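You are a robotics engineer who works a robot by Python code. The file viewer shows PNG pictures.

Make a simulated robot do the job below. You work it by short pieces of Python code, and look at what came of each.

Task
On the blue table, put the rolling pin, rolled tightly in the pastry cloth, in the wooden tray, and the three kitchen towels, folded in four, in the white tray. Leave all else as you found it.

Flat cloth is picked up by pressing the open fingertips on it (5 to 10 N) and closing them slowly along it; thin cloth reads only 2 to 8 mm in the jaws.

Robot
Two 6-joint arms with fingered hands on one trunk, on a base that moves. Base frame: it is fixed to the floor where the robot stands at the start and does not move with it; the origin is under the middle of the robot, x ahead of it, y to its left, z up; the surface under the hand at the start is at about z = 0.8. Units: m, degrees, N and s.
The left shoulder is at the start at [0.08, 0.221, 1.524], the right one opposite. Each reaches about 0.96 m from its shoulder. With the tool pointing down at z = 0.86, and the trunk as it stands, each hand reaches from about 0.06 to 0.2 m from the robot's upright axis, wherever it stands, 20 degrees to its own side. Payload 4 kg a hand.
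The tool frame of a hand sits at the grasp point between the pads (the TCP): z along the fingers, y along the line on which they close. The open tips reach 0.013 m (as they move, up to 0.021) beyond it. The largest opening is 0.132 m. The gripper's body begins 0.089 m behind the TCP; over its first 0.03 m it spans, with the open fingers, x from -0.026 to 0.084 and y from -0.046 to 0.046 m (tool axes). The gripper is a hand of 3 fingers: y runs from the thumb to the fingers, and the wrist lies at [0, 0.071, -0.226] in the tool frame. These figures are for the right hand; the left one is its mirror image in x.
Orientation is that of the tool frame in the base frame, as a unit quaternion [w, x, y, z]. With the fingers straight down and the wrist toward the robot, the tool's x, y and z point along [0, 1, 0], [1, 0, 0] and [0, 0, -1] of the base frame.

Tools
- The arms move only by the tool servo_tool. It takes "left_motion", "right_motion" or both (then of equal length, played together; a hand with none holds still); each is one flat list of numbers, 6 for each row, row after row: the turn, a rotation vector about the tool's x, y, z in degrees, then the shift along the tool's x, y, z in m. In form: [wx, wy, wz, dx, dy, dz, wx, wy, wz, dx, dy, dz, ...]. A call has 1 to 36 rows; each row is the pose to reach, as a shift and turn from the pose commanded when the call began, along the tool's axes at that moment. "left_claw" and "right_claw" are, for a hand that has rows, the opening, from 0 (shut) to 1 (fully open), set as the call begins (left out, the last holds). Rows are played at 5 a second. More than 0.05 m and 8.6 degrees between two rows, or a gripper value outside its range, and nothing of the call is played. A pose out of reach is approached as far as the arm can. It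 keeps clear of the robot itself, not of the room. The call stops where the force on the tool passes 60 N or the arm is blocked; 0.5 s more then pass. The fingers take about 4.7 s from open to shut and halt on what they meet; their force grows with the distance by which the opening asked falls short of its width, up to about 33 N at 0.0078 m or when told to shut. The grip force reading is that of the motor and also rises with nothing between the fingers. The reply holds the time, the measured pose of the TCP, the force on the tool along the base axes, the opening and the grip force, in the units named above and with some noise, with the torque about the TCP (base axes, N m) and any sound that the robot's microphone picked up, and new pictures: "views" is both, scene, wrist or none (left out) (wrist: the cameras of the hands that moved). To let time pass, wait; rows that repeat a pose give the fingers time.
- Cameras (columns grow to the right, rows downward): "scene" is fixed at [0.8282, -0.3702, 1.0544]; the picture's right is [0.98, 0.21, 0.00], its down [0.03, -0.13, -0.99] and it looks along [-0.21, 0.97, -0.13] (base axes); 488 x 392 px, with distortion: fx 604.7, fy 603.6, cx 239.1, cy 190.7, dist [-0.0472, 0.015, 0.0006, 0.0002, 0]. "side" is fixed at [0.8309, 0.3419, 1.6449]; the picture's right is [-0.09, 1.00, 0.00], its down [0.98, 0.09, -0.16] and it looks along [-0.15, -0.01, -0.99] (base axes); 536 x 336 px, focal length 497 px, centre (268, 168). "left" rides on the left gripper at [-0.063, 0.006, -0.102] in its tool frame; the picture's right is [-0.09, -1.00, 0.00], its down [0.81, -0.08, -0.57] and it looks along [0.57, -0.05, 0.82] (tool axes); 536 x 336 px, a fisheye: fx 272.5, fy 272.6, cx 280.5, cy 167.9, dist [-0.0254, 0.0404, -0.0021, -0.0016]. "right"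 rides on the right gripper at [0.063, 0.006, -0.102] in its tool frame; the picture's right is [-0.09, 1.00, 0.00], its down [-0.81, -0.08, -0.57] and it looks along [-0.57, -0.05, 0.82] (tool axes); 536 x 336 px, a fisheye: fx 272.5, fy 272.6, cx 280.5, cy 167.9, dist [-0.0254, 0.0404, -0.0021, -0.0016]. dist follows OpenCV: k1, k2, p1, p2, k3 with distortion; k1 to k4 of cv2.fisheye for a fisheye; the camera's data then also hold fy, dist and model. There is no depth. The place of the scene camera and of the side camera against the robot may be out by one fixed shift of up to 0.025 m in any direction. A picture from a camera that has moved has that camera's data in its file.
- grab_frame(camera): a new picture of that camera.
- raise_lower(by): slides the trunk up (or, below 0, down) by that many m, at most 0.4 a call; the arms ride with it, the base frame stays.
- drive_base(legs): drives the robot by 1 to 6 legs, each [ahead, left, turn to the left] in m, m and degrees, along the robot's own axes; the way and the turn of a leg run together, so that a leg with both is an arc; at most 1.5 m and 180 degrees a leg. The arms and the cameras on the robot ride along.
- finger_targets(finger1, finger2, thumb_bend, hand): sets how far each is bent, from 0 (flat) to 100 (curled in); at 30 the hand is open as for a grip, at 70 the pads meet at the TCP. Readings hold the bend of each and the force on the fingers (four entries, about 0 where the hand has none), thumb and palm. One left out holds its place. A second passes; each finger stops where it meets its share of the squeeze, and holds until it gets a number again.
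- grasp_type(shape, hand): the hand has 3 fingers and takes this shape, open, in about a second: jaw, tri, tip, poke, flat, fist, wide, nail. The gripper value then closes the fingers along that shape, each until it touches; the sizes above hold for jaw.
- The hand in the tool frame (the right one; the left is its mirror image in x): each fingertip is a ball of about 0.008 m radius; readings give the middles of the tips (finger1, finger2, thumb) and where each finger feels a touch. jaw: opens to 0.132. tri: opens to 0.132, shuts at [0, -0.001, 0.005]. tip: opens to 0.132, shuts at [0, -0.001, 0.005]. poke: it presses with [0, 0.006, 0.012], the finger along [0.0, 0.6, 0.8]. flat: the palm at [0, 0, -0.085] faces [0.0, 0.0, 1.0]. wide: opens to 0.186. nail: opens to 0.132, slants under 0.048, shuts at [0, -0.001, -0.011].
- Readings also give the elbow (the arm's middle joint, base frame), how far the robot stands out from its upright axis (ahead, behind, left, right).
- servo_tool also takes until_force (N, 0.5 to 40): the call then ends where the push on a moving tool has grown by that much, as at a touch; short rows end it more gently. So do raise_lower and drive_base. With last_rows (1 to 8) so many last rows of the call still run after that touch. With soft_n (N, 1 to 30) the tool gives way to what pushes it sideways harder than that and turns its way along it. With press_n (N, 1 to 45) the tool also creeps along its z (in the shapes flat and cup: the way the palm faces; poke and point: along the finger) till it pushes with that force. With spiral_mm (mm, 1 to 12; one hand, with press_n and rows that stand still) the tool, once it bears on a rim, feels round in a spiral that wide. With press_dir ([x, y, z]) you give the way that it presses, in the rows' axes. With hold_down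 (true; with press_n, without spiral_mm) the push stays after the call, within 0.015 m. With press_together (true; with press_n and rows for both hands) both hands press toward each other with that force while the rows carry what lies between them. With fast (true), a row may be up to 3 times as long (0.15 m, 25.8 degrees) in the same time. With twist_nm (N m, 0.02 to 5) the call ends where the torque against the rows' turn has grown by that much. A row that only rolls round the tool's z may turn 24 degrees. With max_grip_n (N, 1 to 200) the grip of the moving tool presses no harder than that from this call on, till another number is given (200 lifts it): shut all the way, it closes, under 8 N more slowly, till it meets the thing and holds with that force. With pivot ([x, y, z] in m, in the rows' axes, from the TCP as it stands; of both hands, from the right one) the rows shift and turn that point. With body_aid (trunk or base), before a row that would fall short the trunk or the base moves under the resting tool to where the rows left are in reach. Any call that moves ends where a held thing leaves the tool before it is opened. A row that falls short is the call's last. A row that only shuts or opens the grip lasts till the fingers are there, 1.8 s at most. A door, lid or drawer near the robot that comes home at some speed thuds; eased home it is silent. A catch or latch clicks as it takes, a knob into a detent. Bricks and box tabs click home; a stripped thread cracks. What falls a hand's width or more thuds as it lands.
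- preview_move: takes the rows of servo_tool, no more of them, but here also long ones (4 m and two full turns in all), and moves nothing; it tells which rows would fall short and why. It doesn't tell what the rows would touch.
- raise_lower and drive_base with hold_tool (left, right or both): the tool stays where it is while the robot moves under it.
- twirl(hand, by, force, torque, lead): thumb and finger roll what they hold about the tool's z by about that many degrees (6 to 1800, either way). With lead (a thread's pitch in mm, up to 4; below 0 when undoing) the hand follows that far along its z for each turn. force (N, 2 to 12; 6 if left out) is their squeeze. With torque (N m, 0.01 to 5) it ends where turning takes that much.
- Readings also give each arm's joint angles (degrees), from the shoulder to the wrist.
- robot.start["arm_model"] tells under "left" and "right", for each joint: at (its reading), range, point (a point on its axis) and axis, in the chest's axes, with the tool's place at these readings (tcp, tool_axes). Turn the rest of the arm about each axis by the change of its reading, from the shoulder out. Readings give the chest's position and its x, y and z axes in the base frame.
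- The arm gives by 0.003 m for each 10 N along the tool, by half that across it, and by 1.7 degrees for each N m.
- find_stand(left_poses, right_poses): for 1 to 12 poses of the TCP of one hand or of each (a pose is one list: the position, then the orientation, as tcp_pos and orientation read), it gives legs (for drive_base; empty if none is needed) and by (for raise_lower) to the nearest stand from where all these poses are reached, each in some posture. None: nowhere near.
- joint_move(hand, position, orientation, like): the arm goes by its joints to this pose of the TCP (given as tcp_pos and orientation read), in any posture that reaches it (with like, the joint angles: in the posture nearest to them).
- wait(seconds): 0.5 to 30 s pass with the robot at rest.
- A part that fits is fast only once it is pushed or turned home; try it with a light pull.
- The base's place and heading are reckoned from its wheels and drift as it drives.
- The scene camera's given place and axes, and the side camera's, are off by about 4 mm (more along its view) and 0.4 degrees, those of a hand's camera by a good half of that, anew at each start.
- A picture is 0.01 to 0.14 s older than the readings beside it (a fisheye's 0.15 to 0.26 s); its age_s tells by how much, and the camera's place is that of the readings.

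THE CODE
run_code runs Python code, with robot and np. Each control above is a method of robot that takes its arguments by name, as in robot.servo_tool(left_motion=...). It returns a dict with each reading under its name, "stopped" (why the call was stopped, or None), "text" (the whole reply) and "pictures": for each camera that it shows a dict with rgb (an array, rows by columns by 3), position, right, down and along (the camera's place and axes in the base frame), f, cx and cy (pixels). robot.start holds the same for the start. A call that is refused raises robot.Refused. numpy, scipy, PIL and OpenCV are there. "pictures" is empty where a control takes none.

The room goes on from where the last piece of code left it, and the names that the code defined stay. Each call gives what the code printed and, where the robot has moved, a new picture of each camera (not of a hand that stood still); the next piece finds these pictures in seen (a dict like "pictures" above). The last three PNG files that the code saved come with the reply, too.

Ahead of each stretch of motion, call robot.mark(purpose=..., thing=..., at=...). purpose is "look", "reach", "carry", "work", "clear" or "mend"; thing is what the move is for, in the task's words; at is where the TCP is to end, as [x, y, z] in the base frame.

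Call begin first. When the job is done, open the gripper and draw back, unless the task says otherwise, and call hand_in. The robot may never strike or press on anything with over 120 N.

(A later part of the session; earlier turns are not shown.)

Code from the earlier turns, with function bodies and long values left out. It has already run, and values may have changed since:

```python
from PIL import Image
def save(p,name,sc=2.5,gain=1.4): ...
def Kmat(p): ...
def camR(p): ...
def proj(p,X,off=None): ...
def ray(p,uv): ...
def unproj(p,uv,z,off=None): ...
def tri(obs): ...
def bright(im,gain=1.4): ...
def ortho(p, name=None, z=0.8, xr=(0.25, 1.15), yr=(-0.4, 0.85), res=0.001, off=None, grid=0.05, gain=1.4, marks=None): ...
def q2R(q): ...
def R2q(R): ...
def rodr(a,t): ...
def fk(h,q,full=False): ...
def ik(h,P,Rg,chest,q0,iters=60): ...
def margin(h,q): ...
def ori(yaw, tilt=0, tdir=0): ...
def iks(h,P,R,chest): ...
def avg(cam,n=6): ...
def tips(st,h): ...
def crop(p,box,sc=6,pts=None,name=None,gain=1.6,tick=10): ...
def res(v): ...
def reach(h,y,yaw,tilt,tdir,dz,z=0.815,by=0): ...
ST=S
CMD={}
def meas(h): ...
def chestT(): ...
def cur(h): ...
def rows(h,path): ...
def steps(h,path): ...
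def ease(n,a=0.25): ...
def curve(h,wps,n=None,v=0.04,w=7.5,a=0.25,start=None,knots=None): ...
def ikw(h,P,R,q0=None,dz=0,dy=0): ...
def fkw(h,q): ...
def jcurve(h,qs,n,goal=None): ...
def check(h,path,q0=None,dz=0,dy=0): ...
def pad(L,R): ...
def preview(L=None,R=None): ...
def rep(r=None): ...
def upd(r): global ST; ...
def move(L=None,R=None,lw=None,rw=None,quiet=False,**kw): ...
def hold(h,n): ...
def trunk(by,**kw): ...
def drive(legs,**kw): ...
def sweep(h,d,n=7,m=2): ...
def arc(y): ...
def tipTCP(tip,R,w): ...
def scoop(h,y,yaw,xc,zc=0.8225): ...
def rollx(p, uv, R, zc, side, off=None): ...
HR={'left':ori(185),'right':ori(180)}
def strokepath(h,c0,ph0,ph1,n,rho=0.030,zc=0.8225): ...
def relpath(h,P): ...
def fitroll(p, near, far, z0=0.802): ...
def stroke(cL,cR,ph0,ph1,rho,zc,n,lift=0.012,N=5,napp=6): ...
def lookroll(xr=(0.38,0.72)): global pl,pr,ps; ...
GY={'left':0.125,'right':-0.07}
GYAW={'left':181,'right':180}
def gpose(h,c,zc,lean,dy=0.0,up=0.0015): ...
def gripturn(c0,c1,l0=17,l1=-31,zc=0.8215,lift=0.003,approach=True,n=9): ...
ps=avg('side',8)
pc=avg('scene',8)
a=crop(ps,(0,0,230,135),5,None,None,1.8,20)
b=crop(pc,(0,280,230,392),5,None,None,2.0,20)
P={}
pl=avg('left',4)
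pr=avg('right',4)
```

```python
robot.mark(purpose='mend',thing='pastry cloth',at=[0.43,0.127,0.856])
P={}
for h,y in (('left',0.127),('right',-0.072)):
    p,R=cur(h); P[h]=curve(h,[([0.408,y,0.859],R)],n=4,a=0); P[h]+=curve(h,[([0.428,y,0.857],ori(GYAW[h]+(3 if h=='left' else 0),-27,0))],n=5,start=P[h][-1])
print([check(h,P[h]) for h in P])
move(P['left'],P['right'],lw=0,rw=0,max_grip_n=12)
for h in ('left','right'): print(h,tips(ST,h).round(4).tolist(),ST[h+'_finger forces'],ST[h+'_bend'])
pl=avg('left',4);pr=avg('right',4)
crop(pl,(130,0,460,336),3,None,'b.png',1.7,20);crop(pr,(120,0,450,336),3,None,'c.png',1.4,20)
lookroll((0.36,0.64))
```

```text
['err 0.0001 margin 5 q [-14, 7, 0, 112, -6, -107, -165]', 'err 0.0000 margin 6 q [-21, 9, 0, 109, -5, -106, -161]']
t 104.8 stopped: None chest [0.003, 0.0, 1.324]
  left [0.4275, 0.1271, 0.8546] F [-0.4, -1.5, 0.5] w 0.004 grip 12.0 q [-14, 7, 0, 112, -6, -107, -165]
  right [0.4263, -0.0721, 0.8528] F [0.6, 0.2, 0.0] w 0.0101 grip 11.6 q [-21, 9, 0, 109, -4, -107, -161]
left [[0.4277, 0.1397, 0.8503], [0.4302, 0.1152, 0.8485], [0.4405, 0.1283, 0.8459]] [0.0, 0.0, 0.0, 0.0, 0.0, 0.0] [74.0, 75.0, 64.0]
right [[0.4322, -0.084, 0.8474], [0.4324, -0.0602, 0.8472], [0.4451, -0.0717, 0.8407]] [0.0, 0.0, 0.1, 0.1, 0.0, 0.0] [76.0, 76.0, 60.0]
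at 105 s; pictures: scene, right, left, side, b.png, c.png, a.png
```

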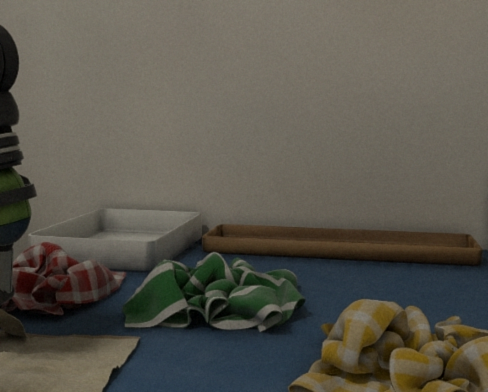

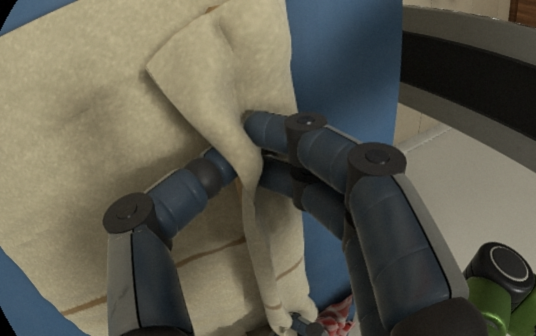

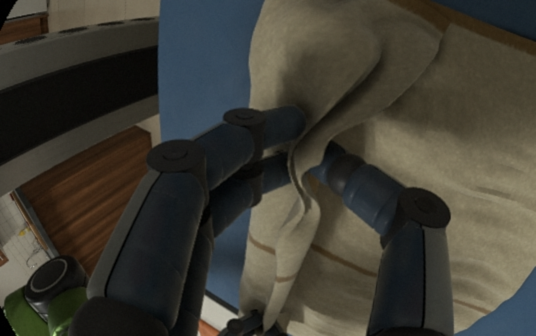

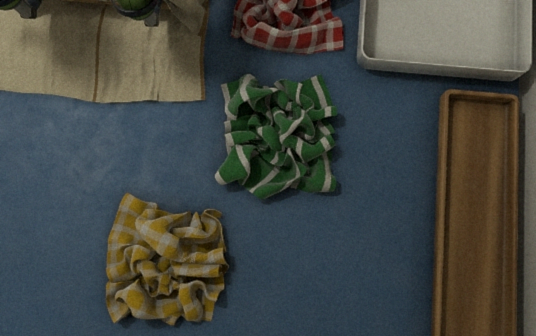

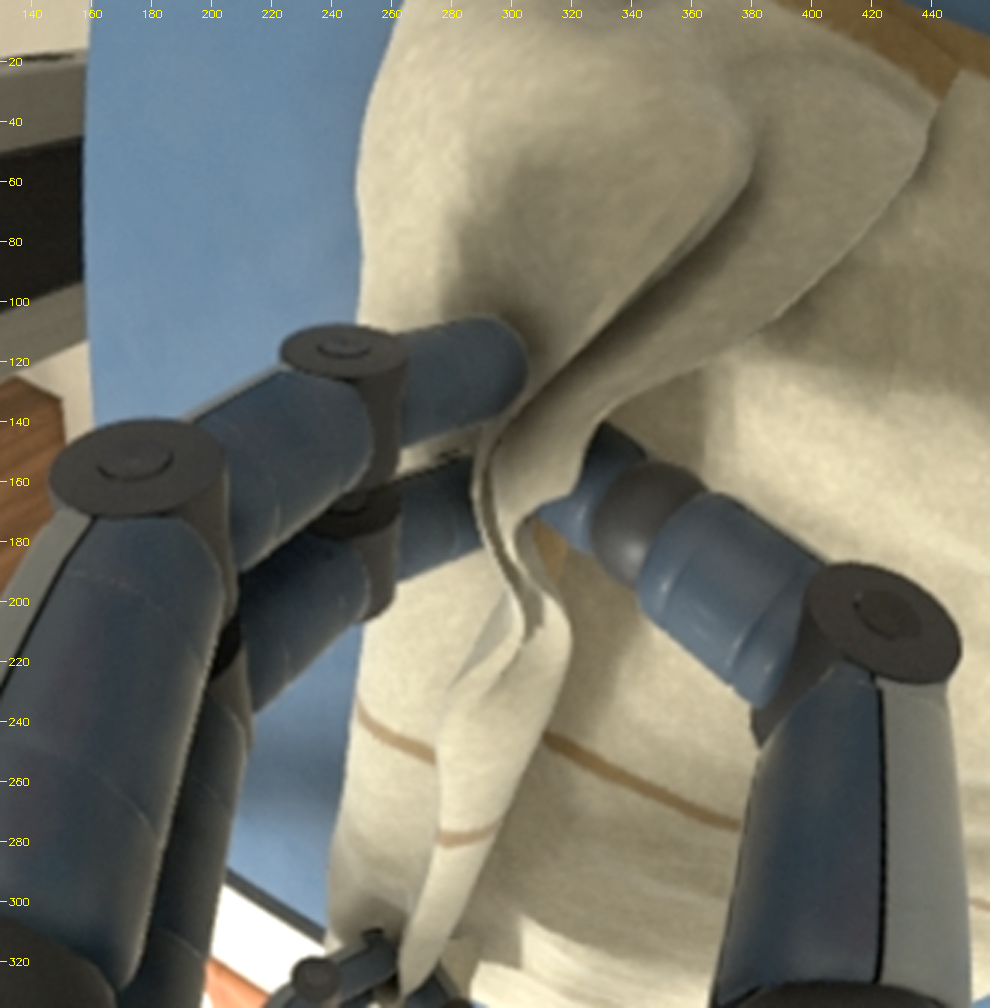

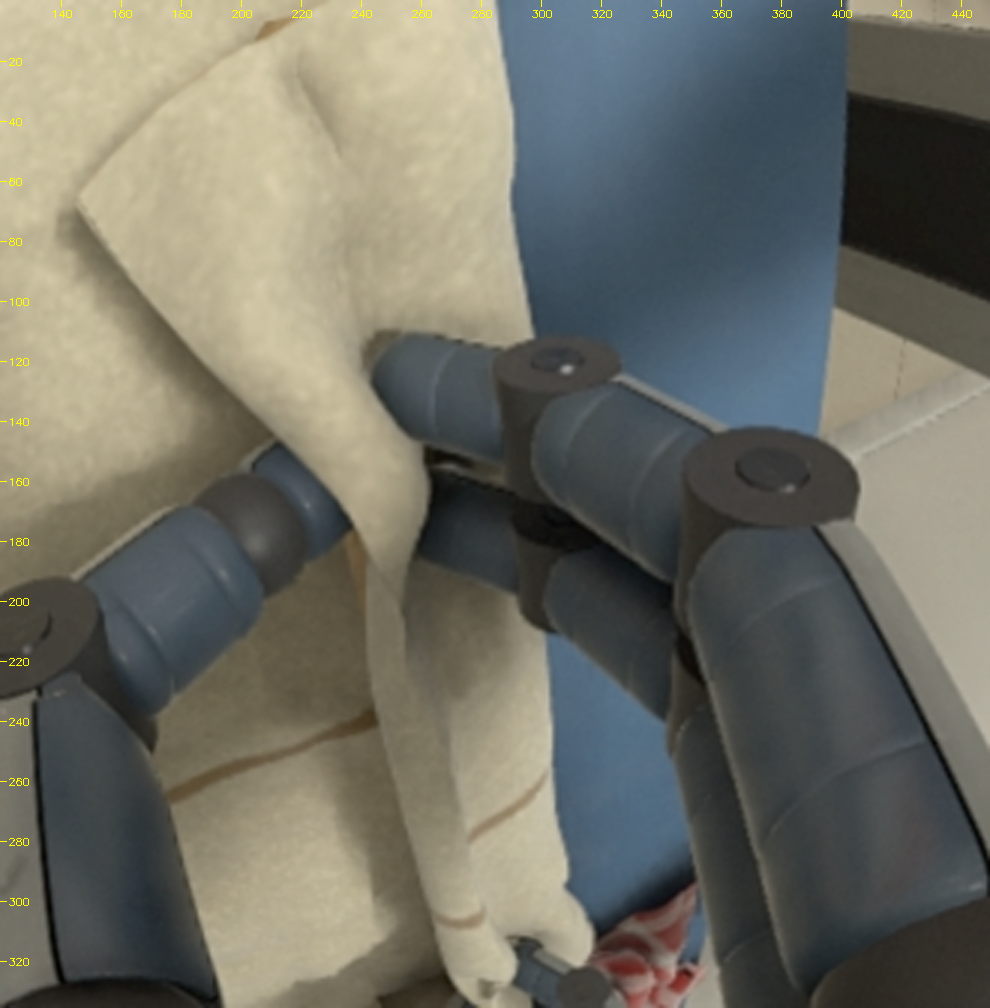

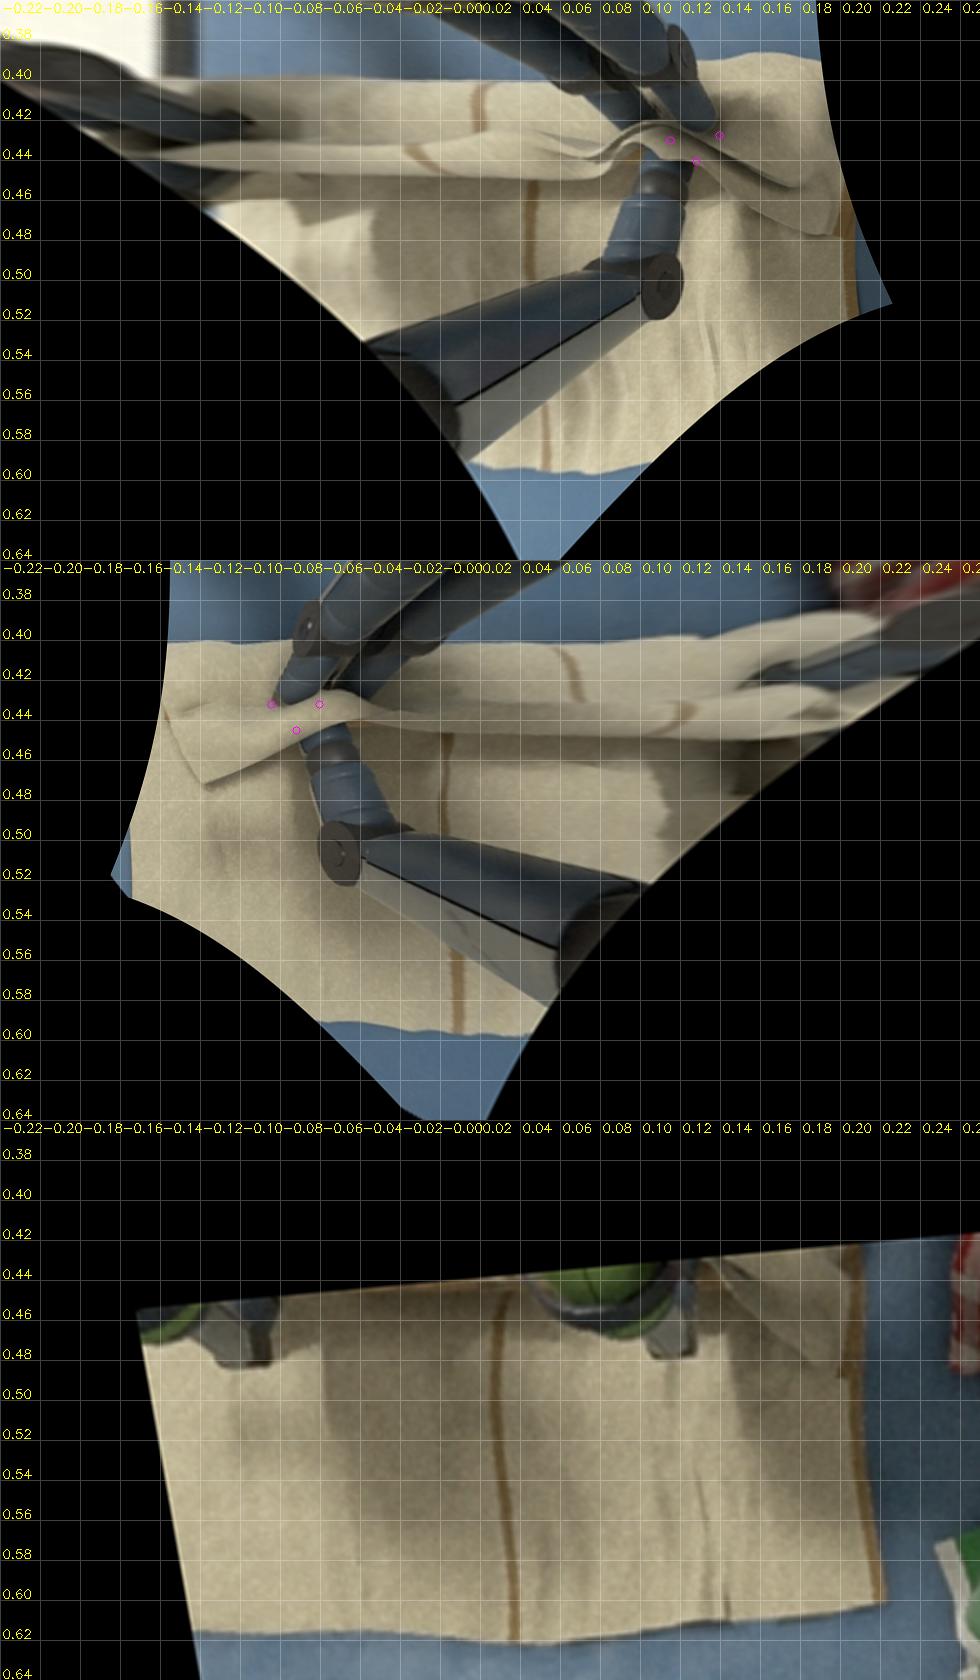

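```python
robot.mark(purpose='work',thing='pastry cloth',at=[0.50,0.145,0.825])
CMD.clear()
P={}
for h,y0,y1,yaw in (('left',0.127,0.150,185),('right',-0.072,-0.095,180)):
    p,R=cur(h)
    P[h]=curve(h,[(p+[0.012,0,0.001],ori(yaw,-25,0))],n=2,a=0)
move(P['left'],P['right'],quiet=True)
for h,y0,y1,yaw in (('left',0.127,0.150,185),('right',-0.072,-0.095,180)):
    W=[]
    for t,(tx,tz,w,l) in zip((.25,.5,.75,1),((0.447,0.847,0.025,-19),(0.457,0.838,0.045,-11),(0.467,0.826,0.06,-4),(0.482,0.817,0.06,0))):
        R=ori(yaw,l,0); W.append((tipTCP([tx,y0+(y1-y0)*t,tz],R,w),R))
    P[h]=curve(h,W,n=13,a=0,knots=[0,.25,.5,.75,1])
    e=P[h][-1]; P[h]+=curve(h,[(e[0]+[0.005,0,0.02],e[1]),(e[0]+[-0.03,0.5*(y0-y1),0.06],e[1]),([0.45,y0,0.878],e[1])],n=8,start=e)
print([check(h,P[h]) for h in P])
move(P['left'],P['right'],lw=0.06,rw=0.06)
pl=avg('left',4);pr=avg('right',4)
crop(pl,(130,0,460,336),3,None,'b.png',1.7,20);crop(pr,(120,0,450,336),3,None,'c.png',1.4,20)
lookroll((0.36,0.54))
```

```text
['err 0.0001 margin 7 q [-18, -4, 0, 127, -15, -86, -161]', 'err 0.0001 margin 9 q [-26, -1, 0, 124, -17, -86, -158]']
t 111.1 stopped: None chest [0.002, 0.0, 1.324]
  left [0.4493, 0.1275, 0.8773] F [1.3, -0.9, 0.0] w 0.06 grip 0.1 q [-19, -5, 0, 128, -15, -86, -160]
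  right [0.449, -0.0724, 0.8775] F [0.5, -0.3, 1.1] w 0.0593 grip 0.1 q [-27, -2, 0, 125, -17, -86, -158]
at 111 s; pictures: scene, right, left, side, b.png, c.png, a.png
```

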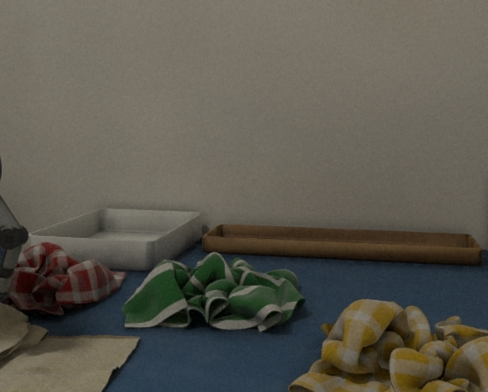

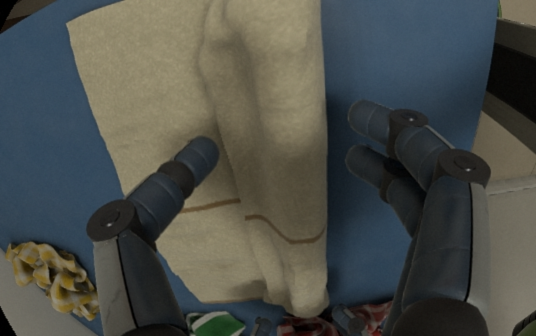

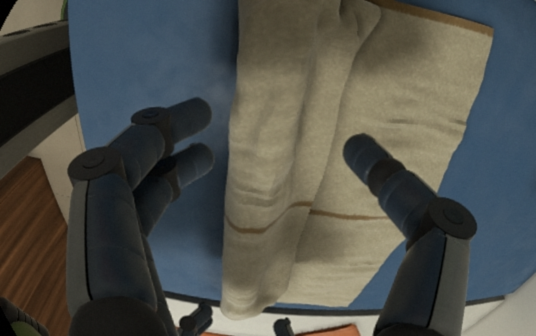

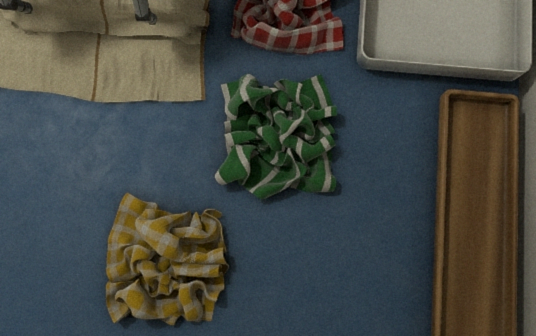

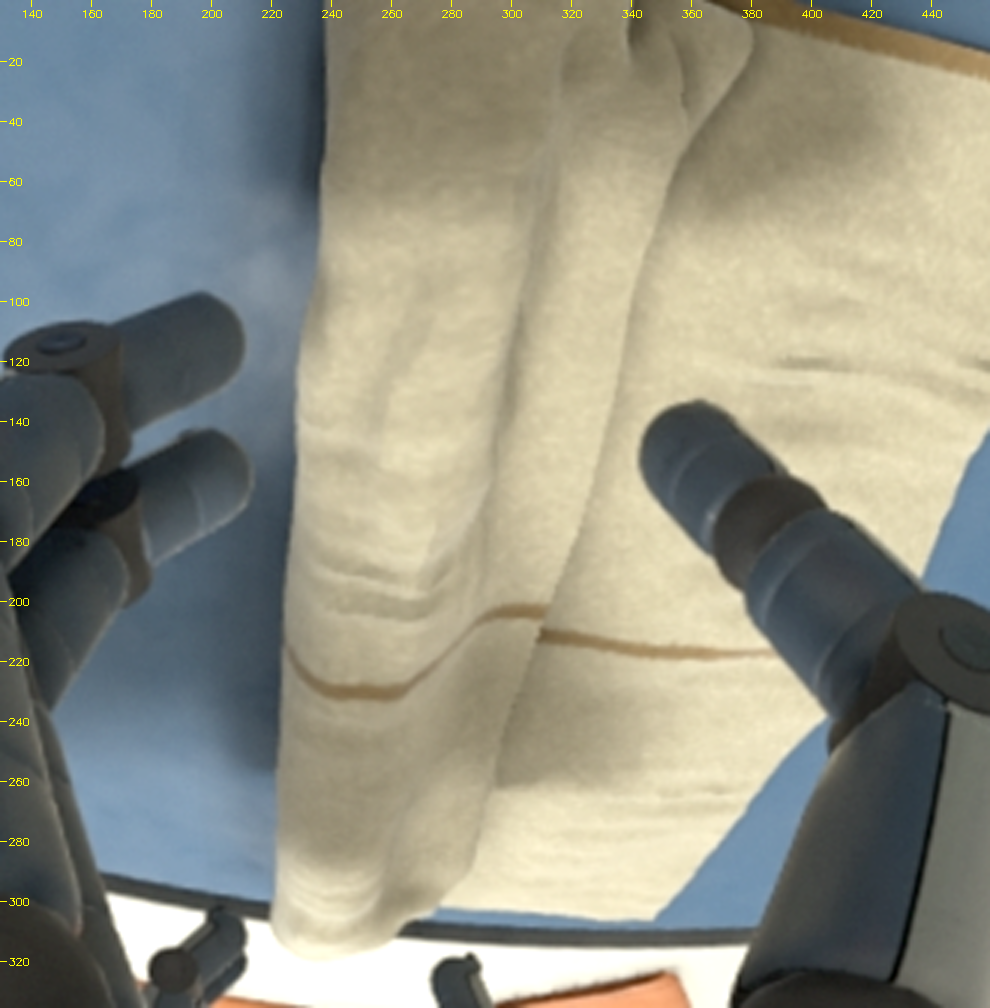

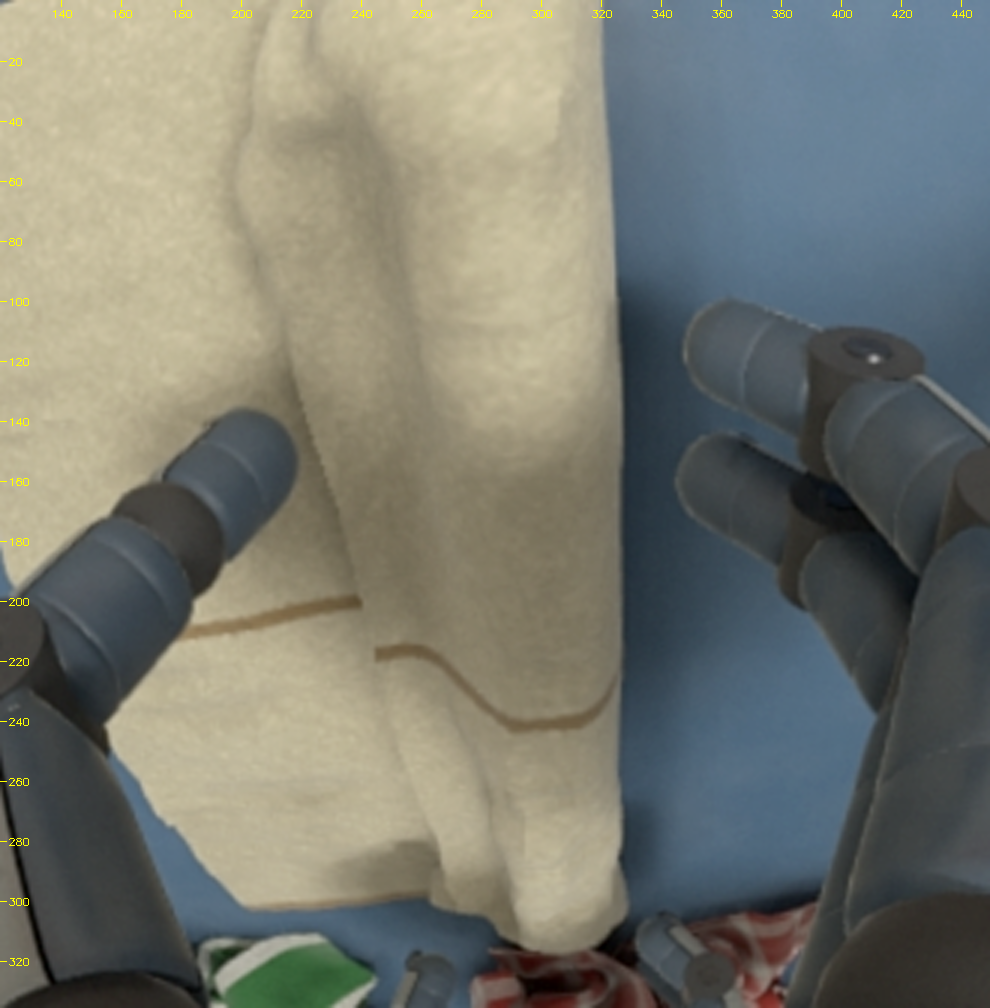

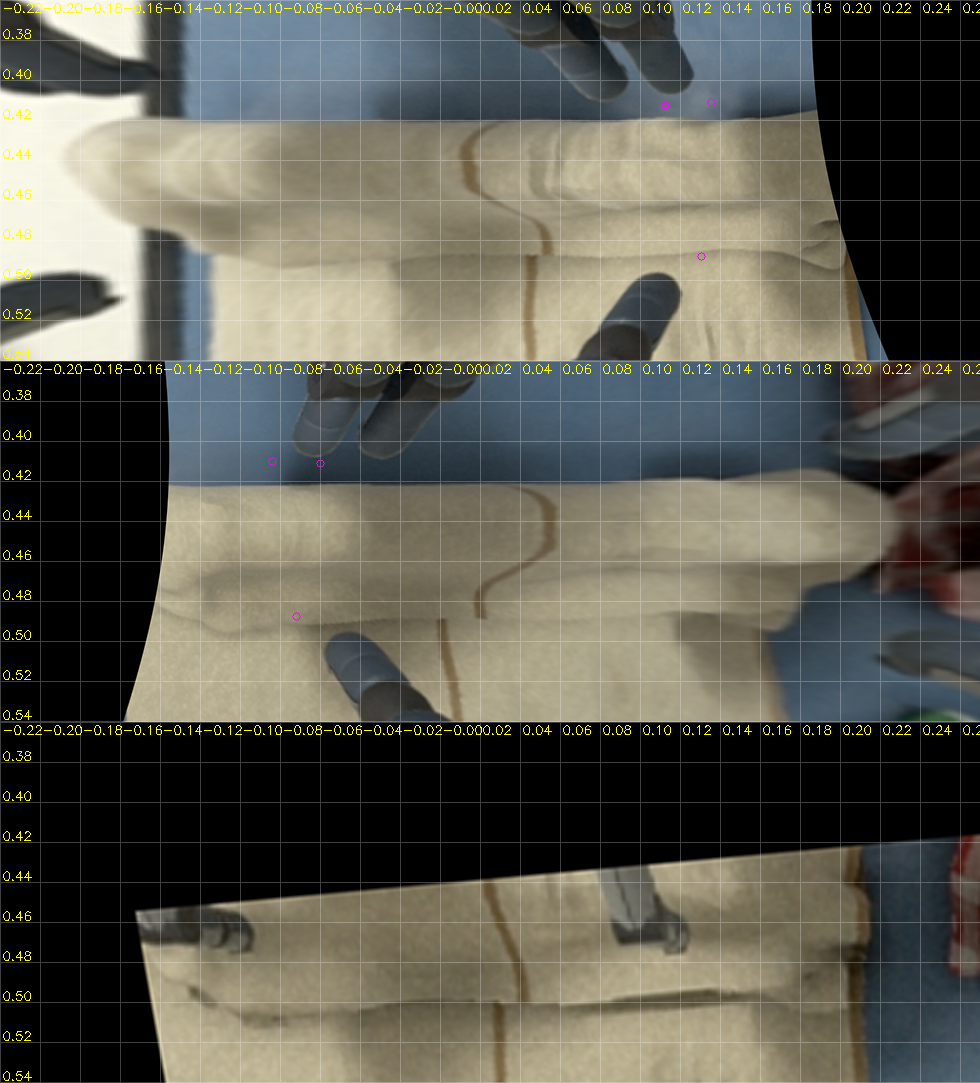

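```python
robot.mark(purpose='work',thing='pastry cloth',at=[0.397,0.128,0.8165])
CMD.clear(); HR['left']=ori(182)
P={}
for h,y,xt in (('left',0.128,0.514),('right',-0.07,0.519)):
    R=HR[h]; P[h]=curve(h,[([xt-0.056,y,0.868],R),([xt-0.056,y,0.8165],R)],n=8,knots=[0,.35,1])
move(P['left'],P['right'],lw=0.096,rw=0.096)
PL=curve('left',[([0.397,0.128,0.8165],HR['left'])],n=16);PR=curve('right',[([0.398,-0.07,0.8165],HR['right'])],n=16)
move(PL,PR,lw=0.052,rw=0.052)
pl=avg('left',4);pr=avg('right',4)
crop(pl,(130,0,460,336),3,None,'b.png',1.9,20);crop(pr,(120,0,450,336),3,None,'c.png',1.4,20)
lookroll((0.34,0.50))
```

```text
t 113.1 stopped: None chest [0.002, 0.0, 1.324]
  left [0.4578, 0.1271, 0.8163] F [1.2, -0.6, -0.2] w 0.0958 grip 0.0 q [-17, -7, 0, 120, -12, -74, -162]
  right [0.4627, -0.0696, 0.8166] F [-0.4, -0.4, 1.1] w 0.0963 grip 0.1 q [-26, -4, 0, 116, -16, -76, -156]
t 115.5 stopped: stopped in row 10 (right hand): the held thing left the tool; the commanded pose is now the measured one chest [0.001, 0.0, 1.324]
  left [0.4203, 0.1275, 0.8168] F [1.4, -1.1, -0.6] w 0.0526 grip 0.1 q [-19, -13, 0, 125, -14, -74, -159]
  right [0.4231, -0.0691, 0.8174] F [0.8, -1.1, 1.1] w 0.0538 grip 0.0 q [-29, -9, 0, 121, -18, -77, -153]
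at 116 s; pictures: scene, right, left, side, b.png, c.png, a.png
```

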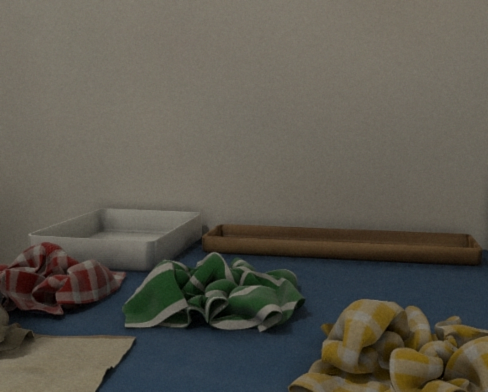

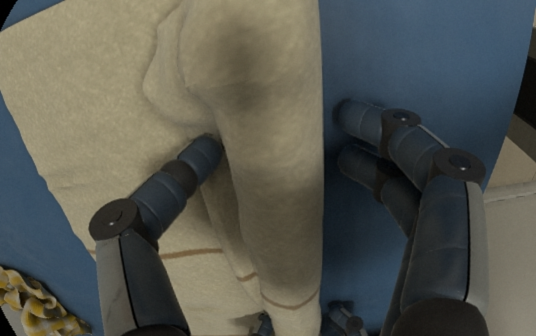

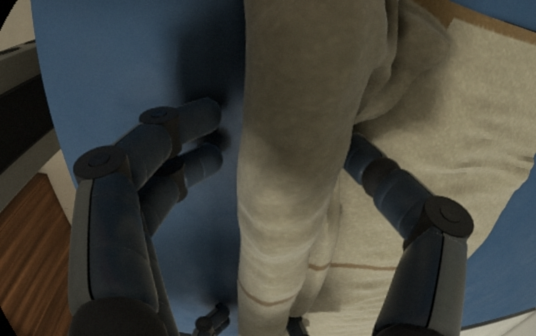

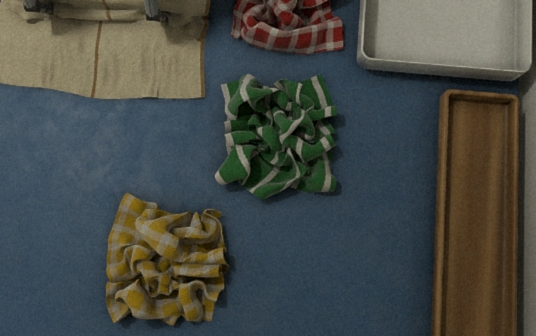

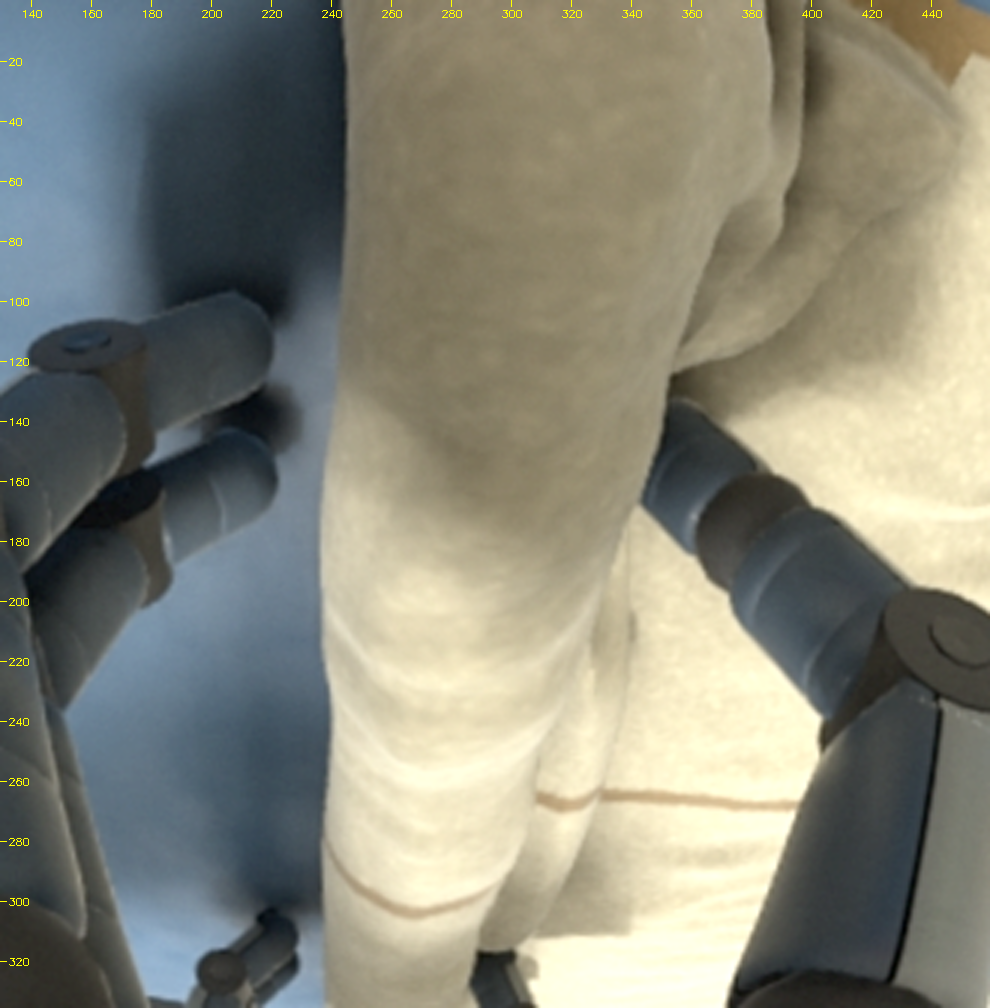

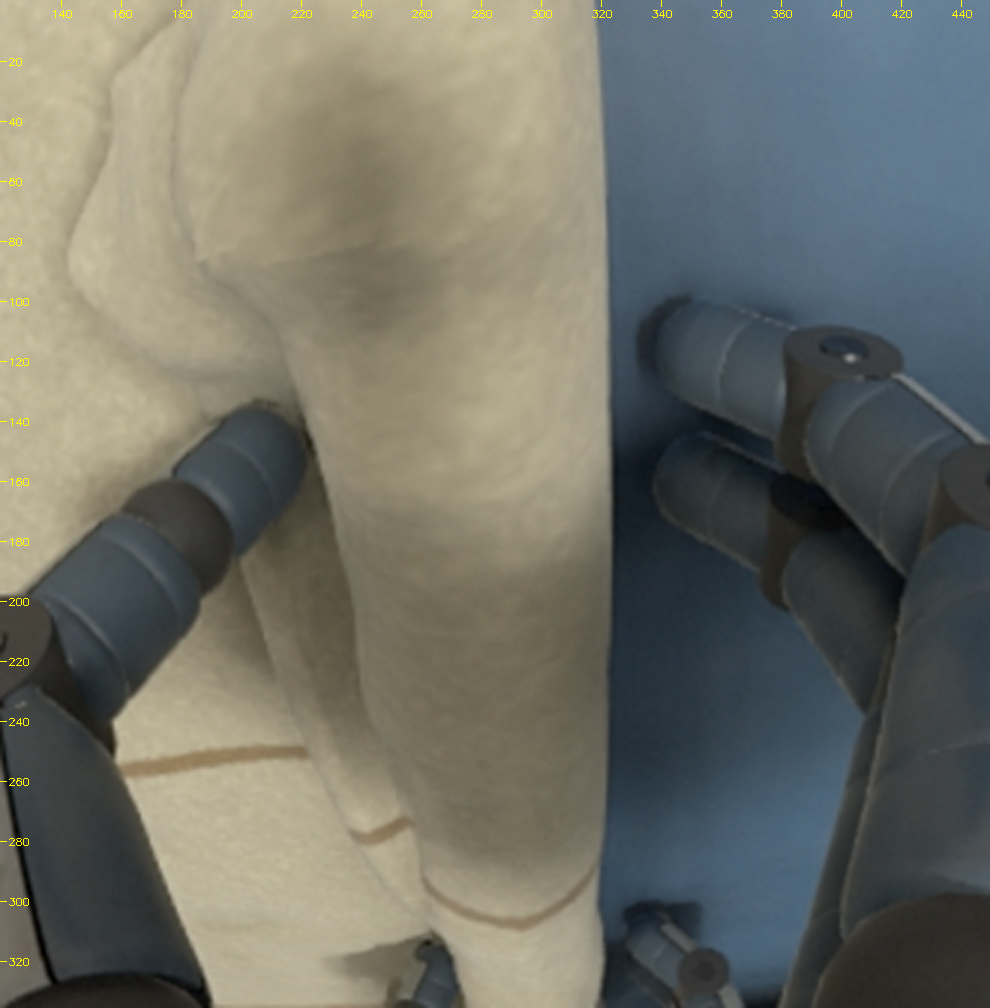

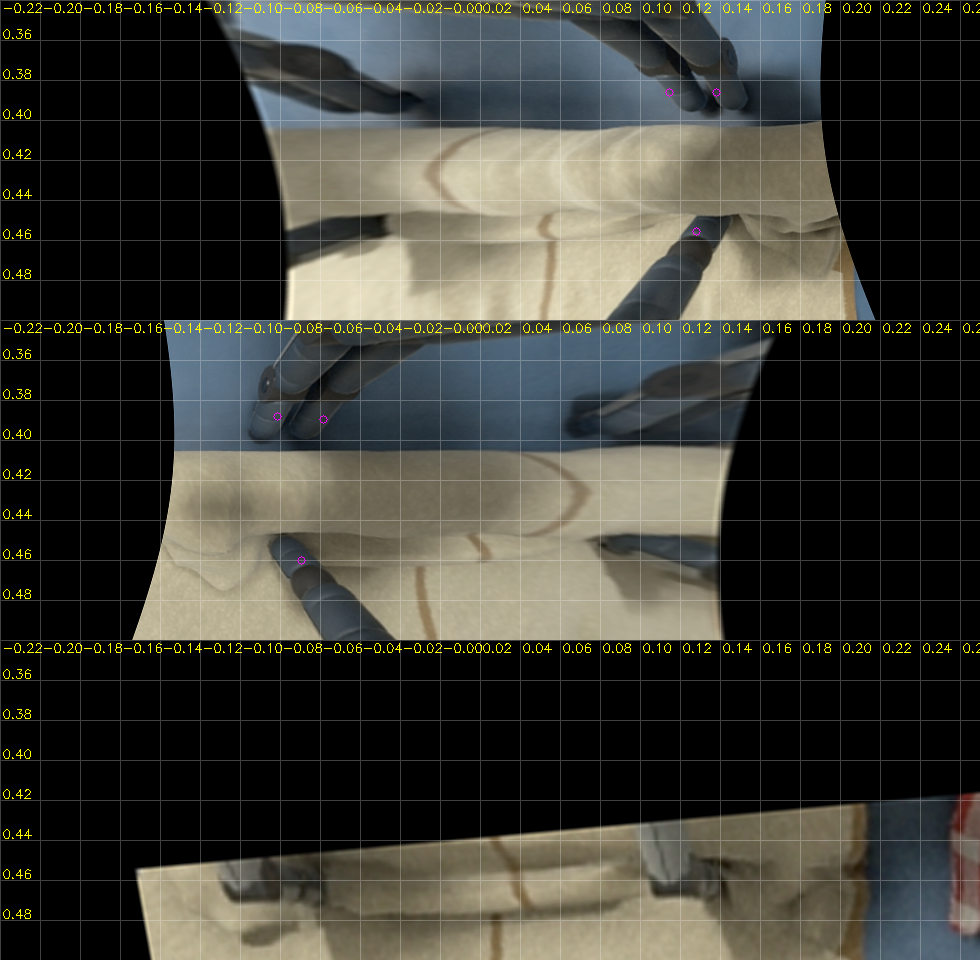

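```python
PL=curve('left',[([0.399,0.128,0.8168],HR['left'])],n=7);PR=curve('right',[([0.401,-0.07,0.8172],HR['right'])],n=7)
move(PL,PR)
pl=avg('left',4);pr=avg('right',4)
crop(pl,(130,0,460,336),3,None,'b.png',1.9,20);crop(pr,(120,0,450,336),3,None,'c.png',1.4,20)
lookroll((0.34,0.50))
```

```text
t 117.6 stopped: None chest [0.002, 0.0, 1.324]
  left [0.3995, 0.1281, 0.8166] F [1.4, -0.7, -0.1] w 0.0511 grip 0.0 q [-21, -16, 0, 128, -15, -74, -158]
  right [0.4012, -0.0701, 0.8175] F [0.8, 0.1, 1.2] w 0.0522 grip 0.1 q [-31, -12, 0, 124, -19, -77, -151]
at 118 s; pictures: scene, right, left, side, b.png, c.png, a.png
```

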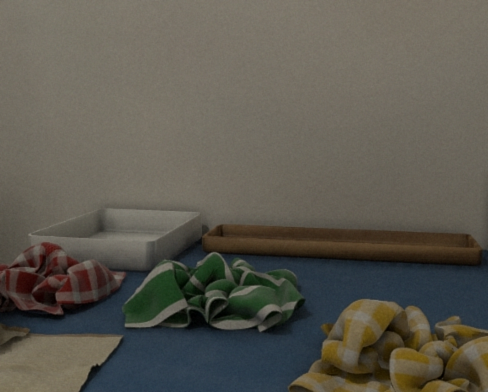

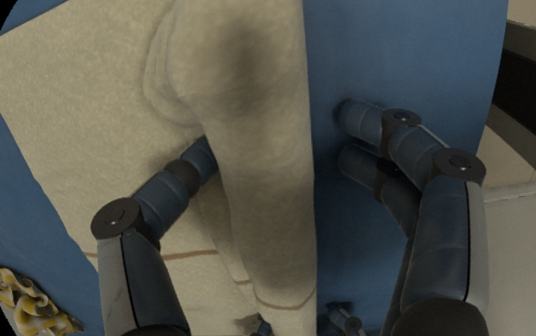

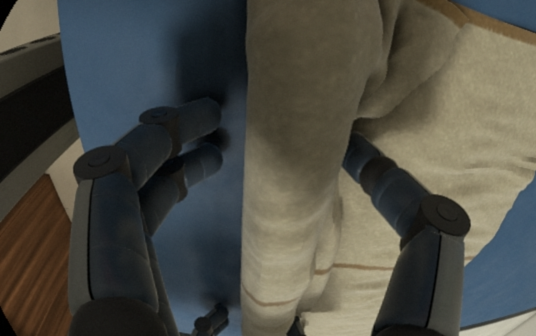

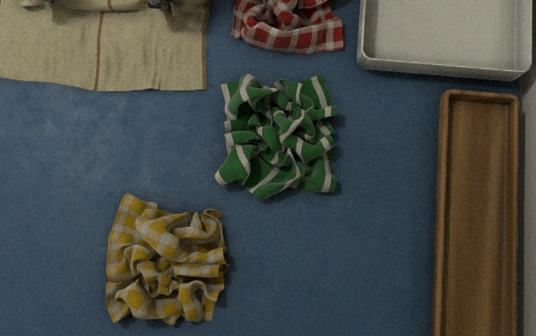

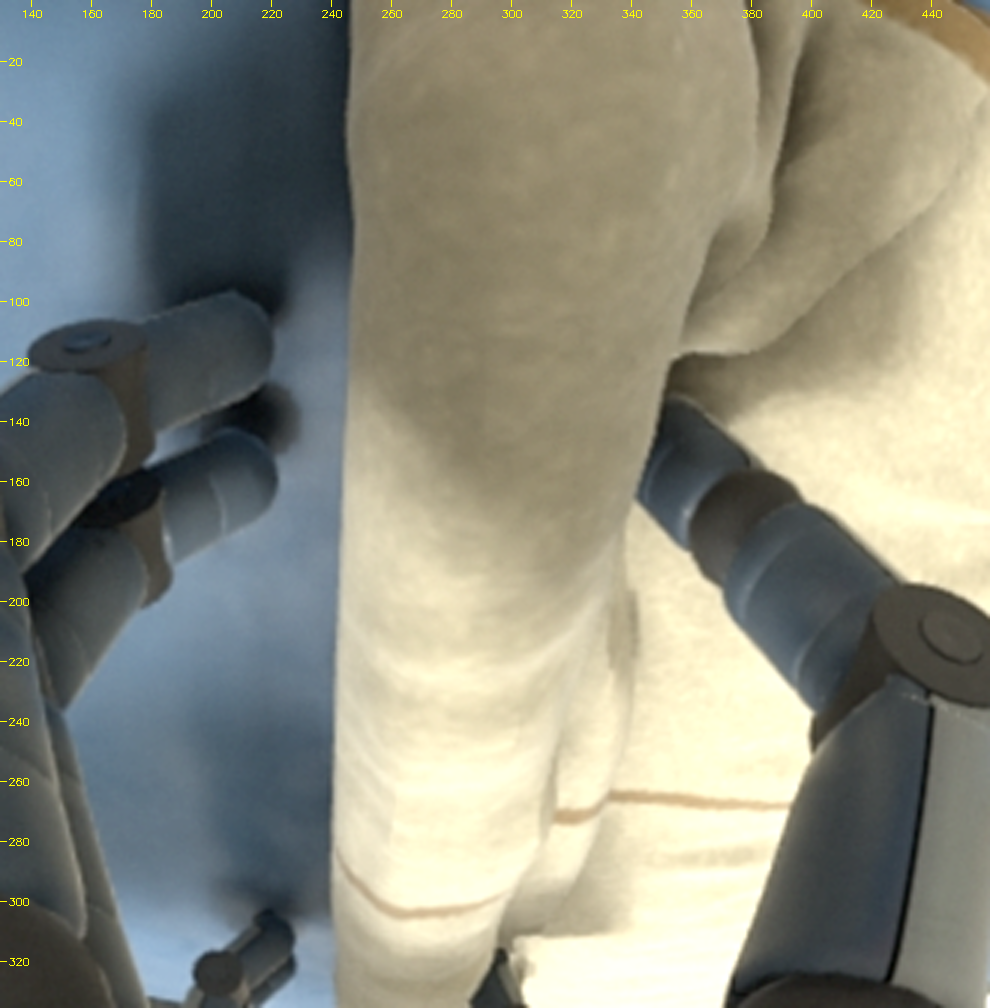

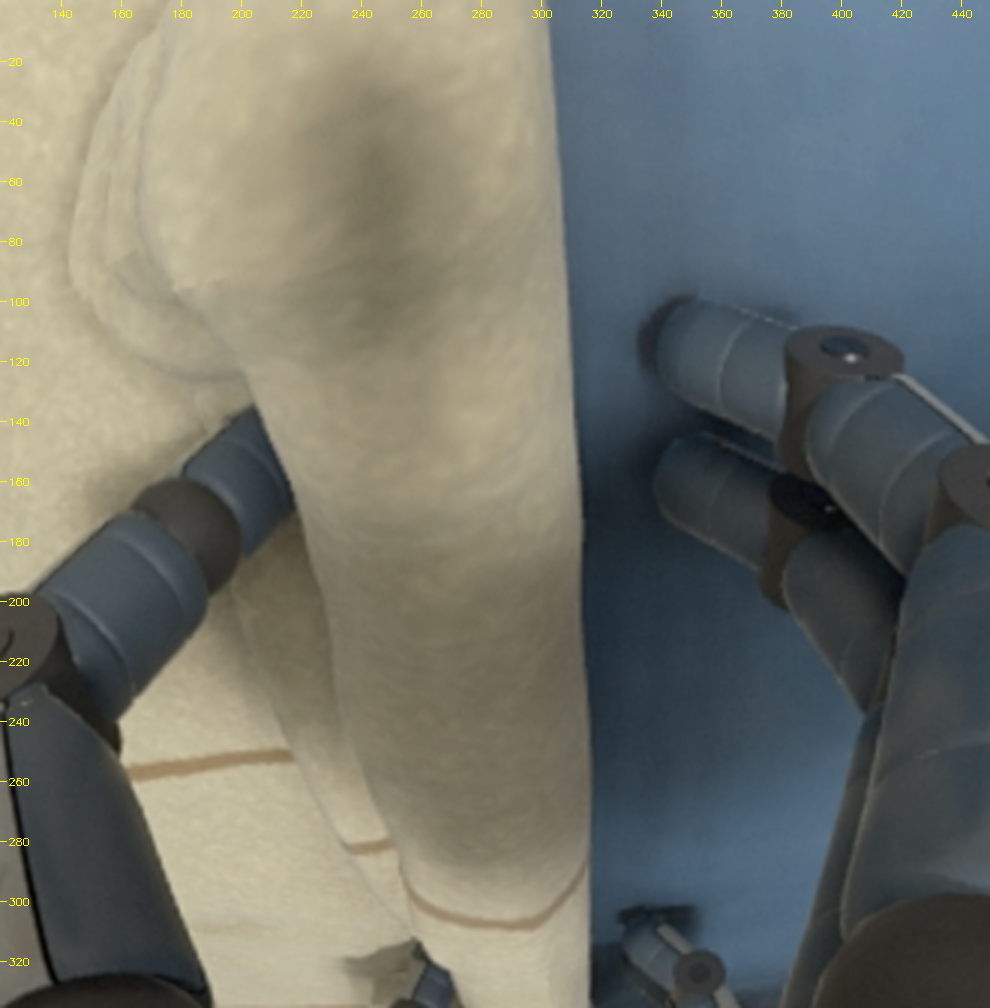

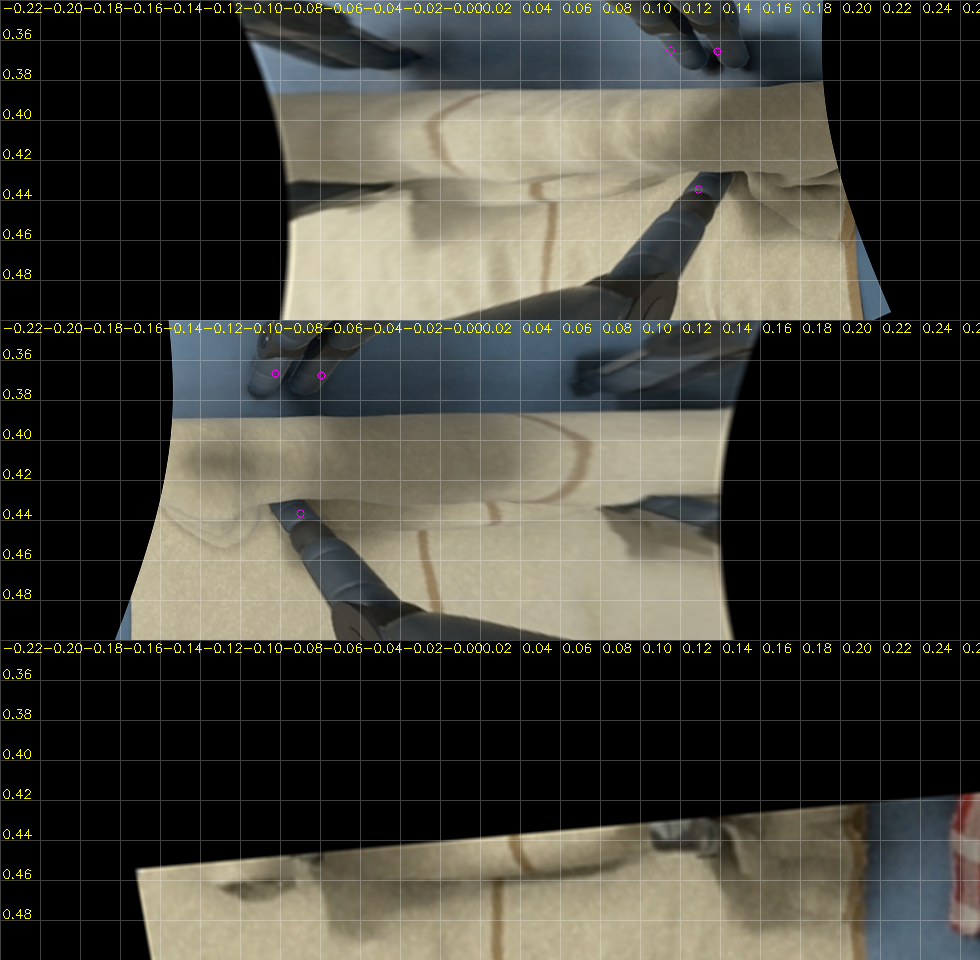

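```python
robot.mark(purpose='work',thing='rolling pin in the pastry cloth',at=[0.495,0.125,0.845])
HY={'left':0.122,'right':-0.072}; HR={'left':ori(183),'right':ori(180)}
def stroke2(c0,ph0,ph1,rho,zc,n,N=5,first=False,napp=7):
    P={};Sx={}
    for h in ('left','right'):
        Sx[h],c1=strokepath(h,c0[h],ph0,ph1,n,rho,zc); e=Sx[h][0][0]; p0=cur(h)[0]; top=zc+rho+0.005+0.012; R=HR[h]
        if first: W=[(p0+[0.008,0,0.002],R),(p0+[0.009,0,0.025],R),([e[0]-0.008,e[1],top-0.004],R),(e+[0,0,0.005],R)]
        else: W=[([p0[0]+0.003,e[1],top-0.003],R),([0.5*(p0[0]+e[0]),e[1],top+0.001],R),([e[0],e[1],top-0.006],R)]
        P[h]=curve(h,W+[(e,R)],n=napp)
    r=move(P['left'],P['right'],quiet=True,lw=0.06,rw=0.06); print('touch',r['left_contact_force'],r['right_contact_force'],r['left_tcp_pos'],r['right_tcp_pos'],Sx['left'][0][0].round(4))
    r=move(hold('left',2)+relpath('left',Sx['left']),hold('right',2)+relpath('right',Sx['right']),press_n=N)
    print('want',Sx['left'][-1][0].round(4),Sx['right'][-1][0].round(4),'c',round(c1,4)); return c1
CMD.clear()
stroke2({'left':0.405,'right':0.409},-20,48,0.027,0.821,10,first=True,napp=10)
pl=avg('left',4);pr=avg('right',4)
crop(pl,(100,0,430,336),3,None,'b.png',1.7,20);crop(pr,(150,0,480,336),3,None,'c.png',1.4,20)
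lookroll((0.38,0.54))
```

```text
touch [1.3, -0.7, -0.2] [0.1, -0.2, 0.7] [0.4332, 0.1242, 0.8518] [0.4372, -0.0716, 0.8514] [0.4337 0.124  0.8514]
t 123.2 stopped: None chest [0.002, 0.0, 1.324]
  left [0.4941, 0.1243, 0.8416] F [0.6, -0.9, 0.7] w 0.0595 grip 0.0 q [-17, -1, 0, 117, -13, -79, -162]
  right [0.4985, -0.072, 0.8448] F [-0.7, 0.1, 0.4] w 0.06 grip 0.2 q [-24, 3, 0, 114, -16, -80, -159]
want [0.4951 0.124  0.8441] [ 0.4991 -0.072   0.8441] c 0.441
at 123 s; pictures: scene, right, left, side, b.png, c.png, a.png
```

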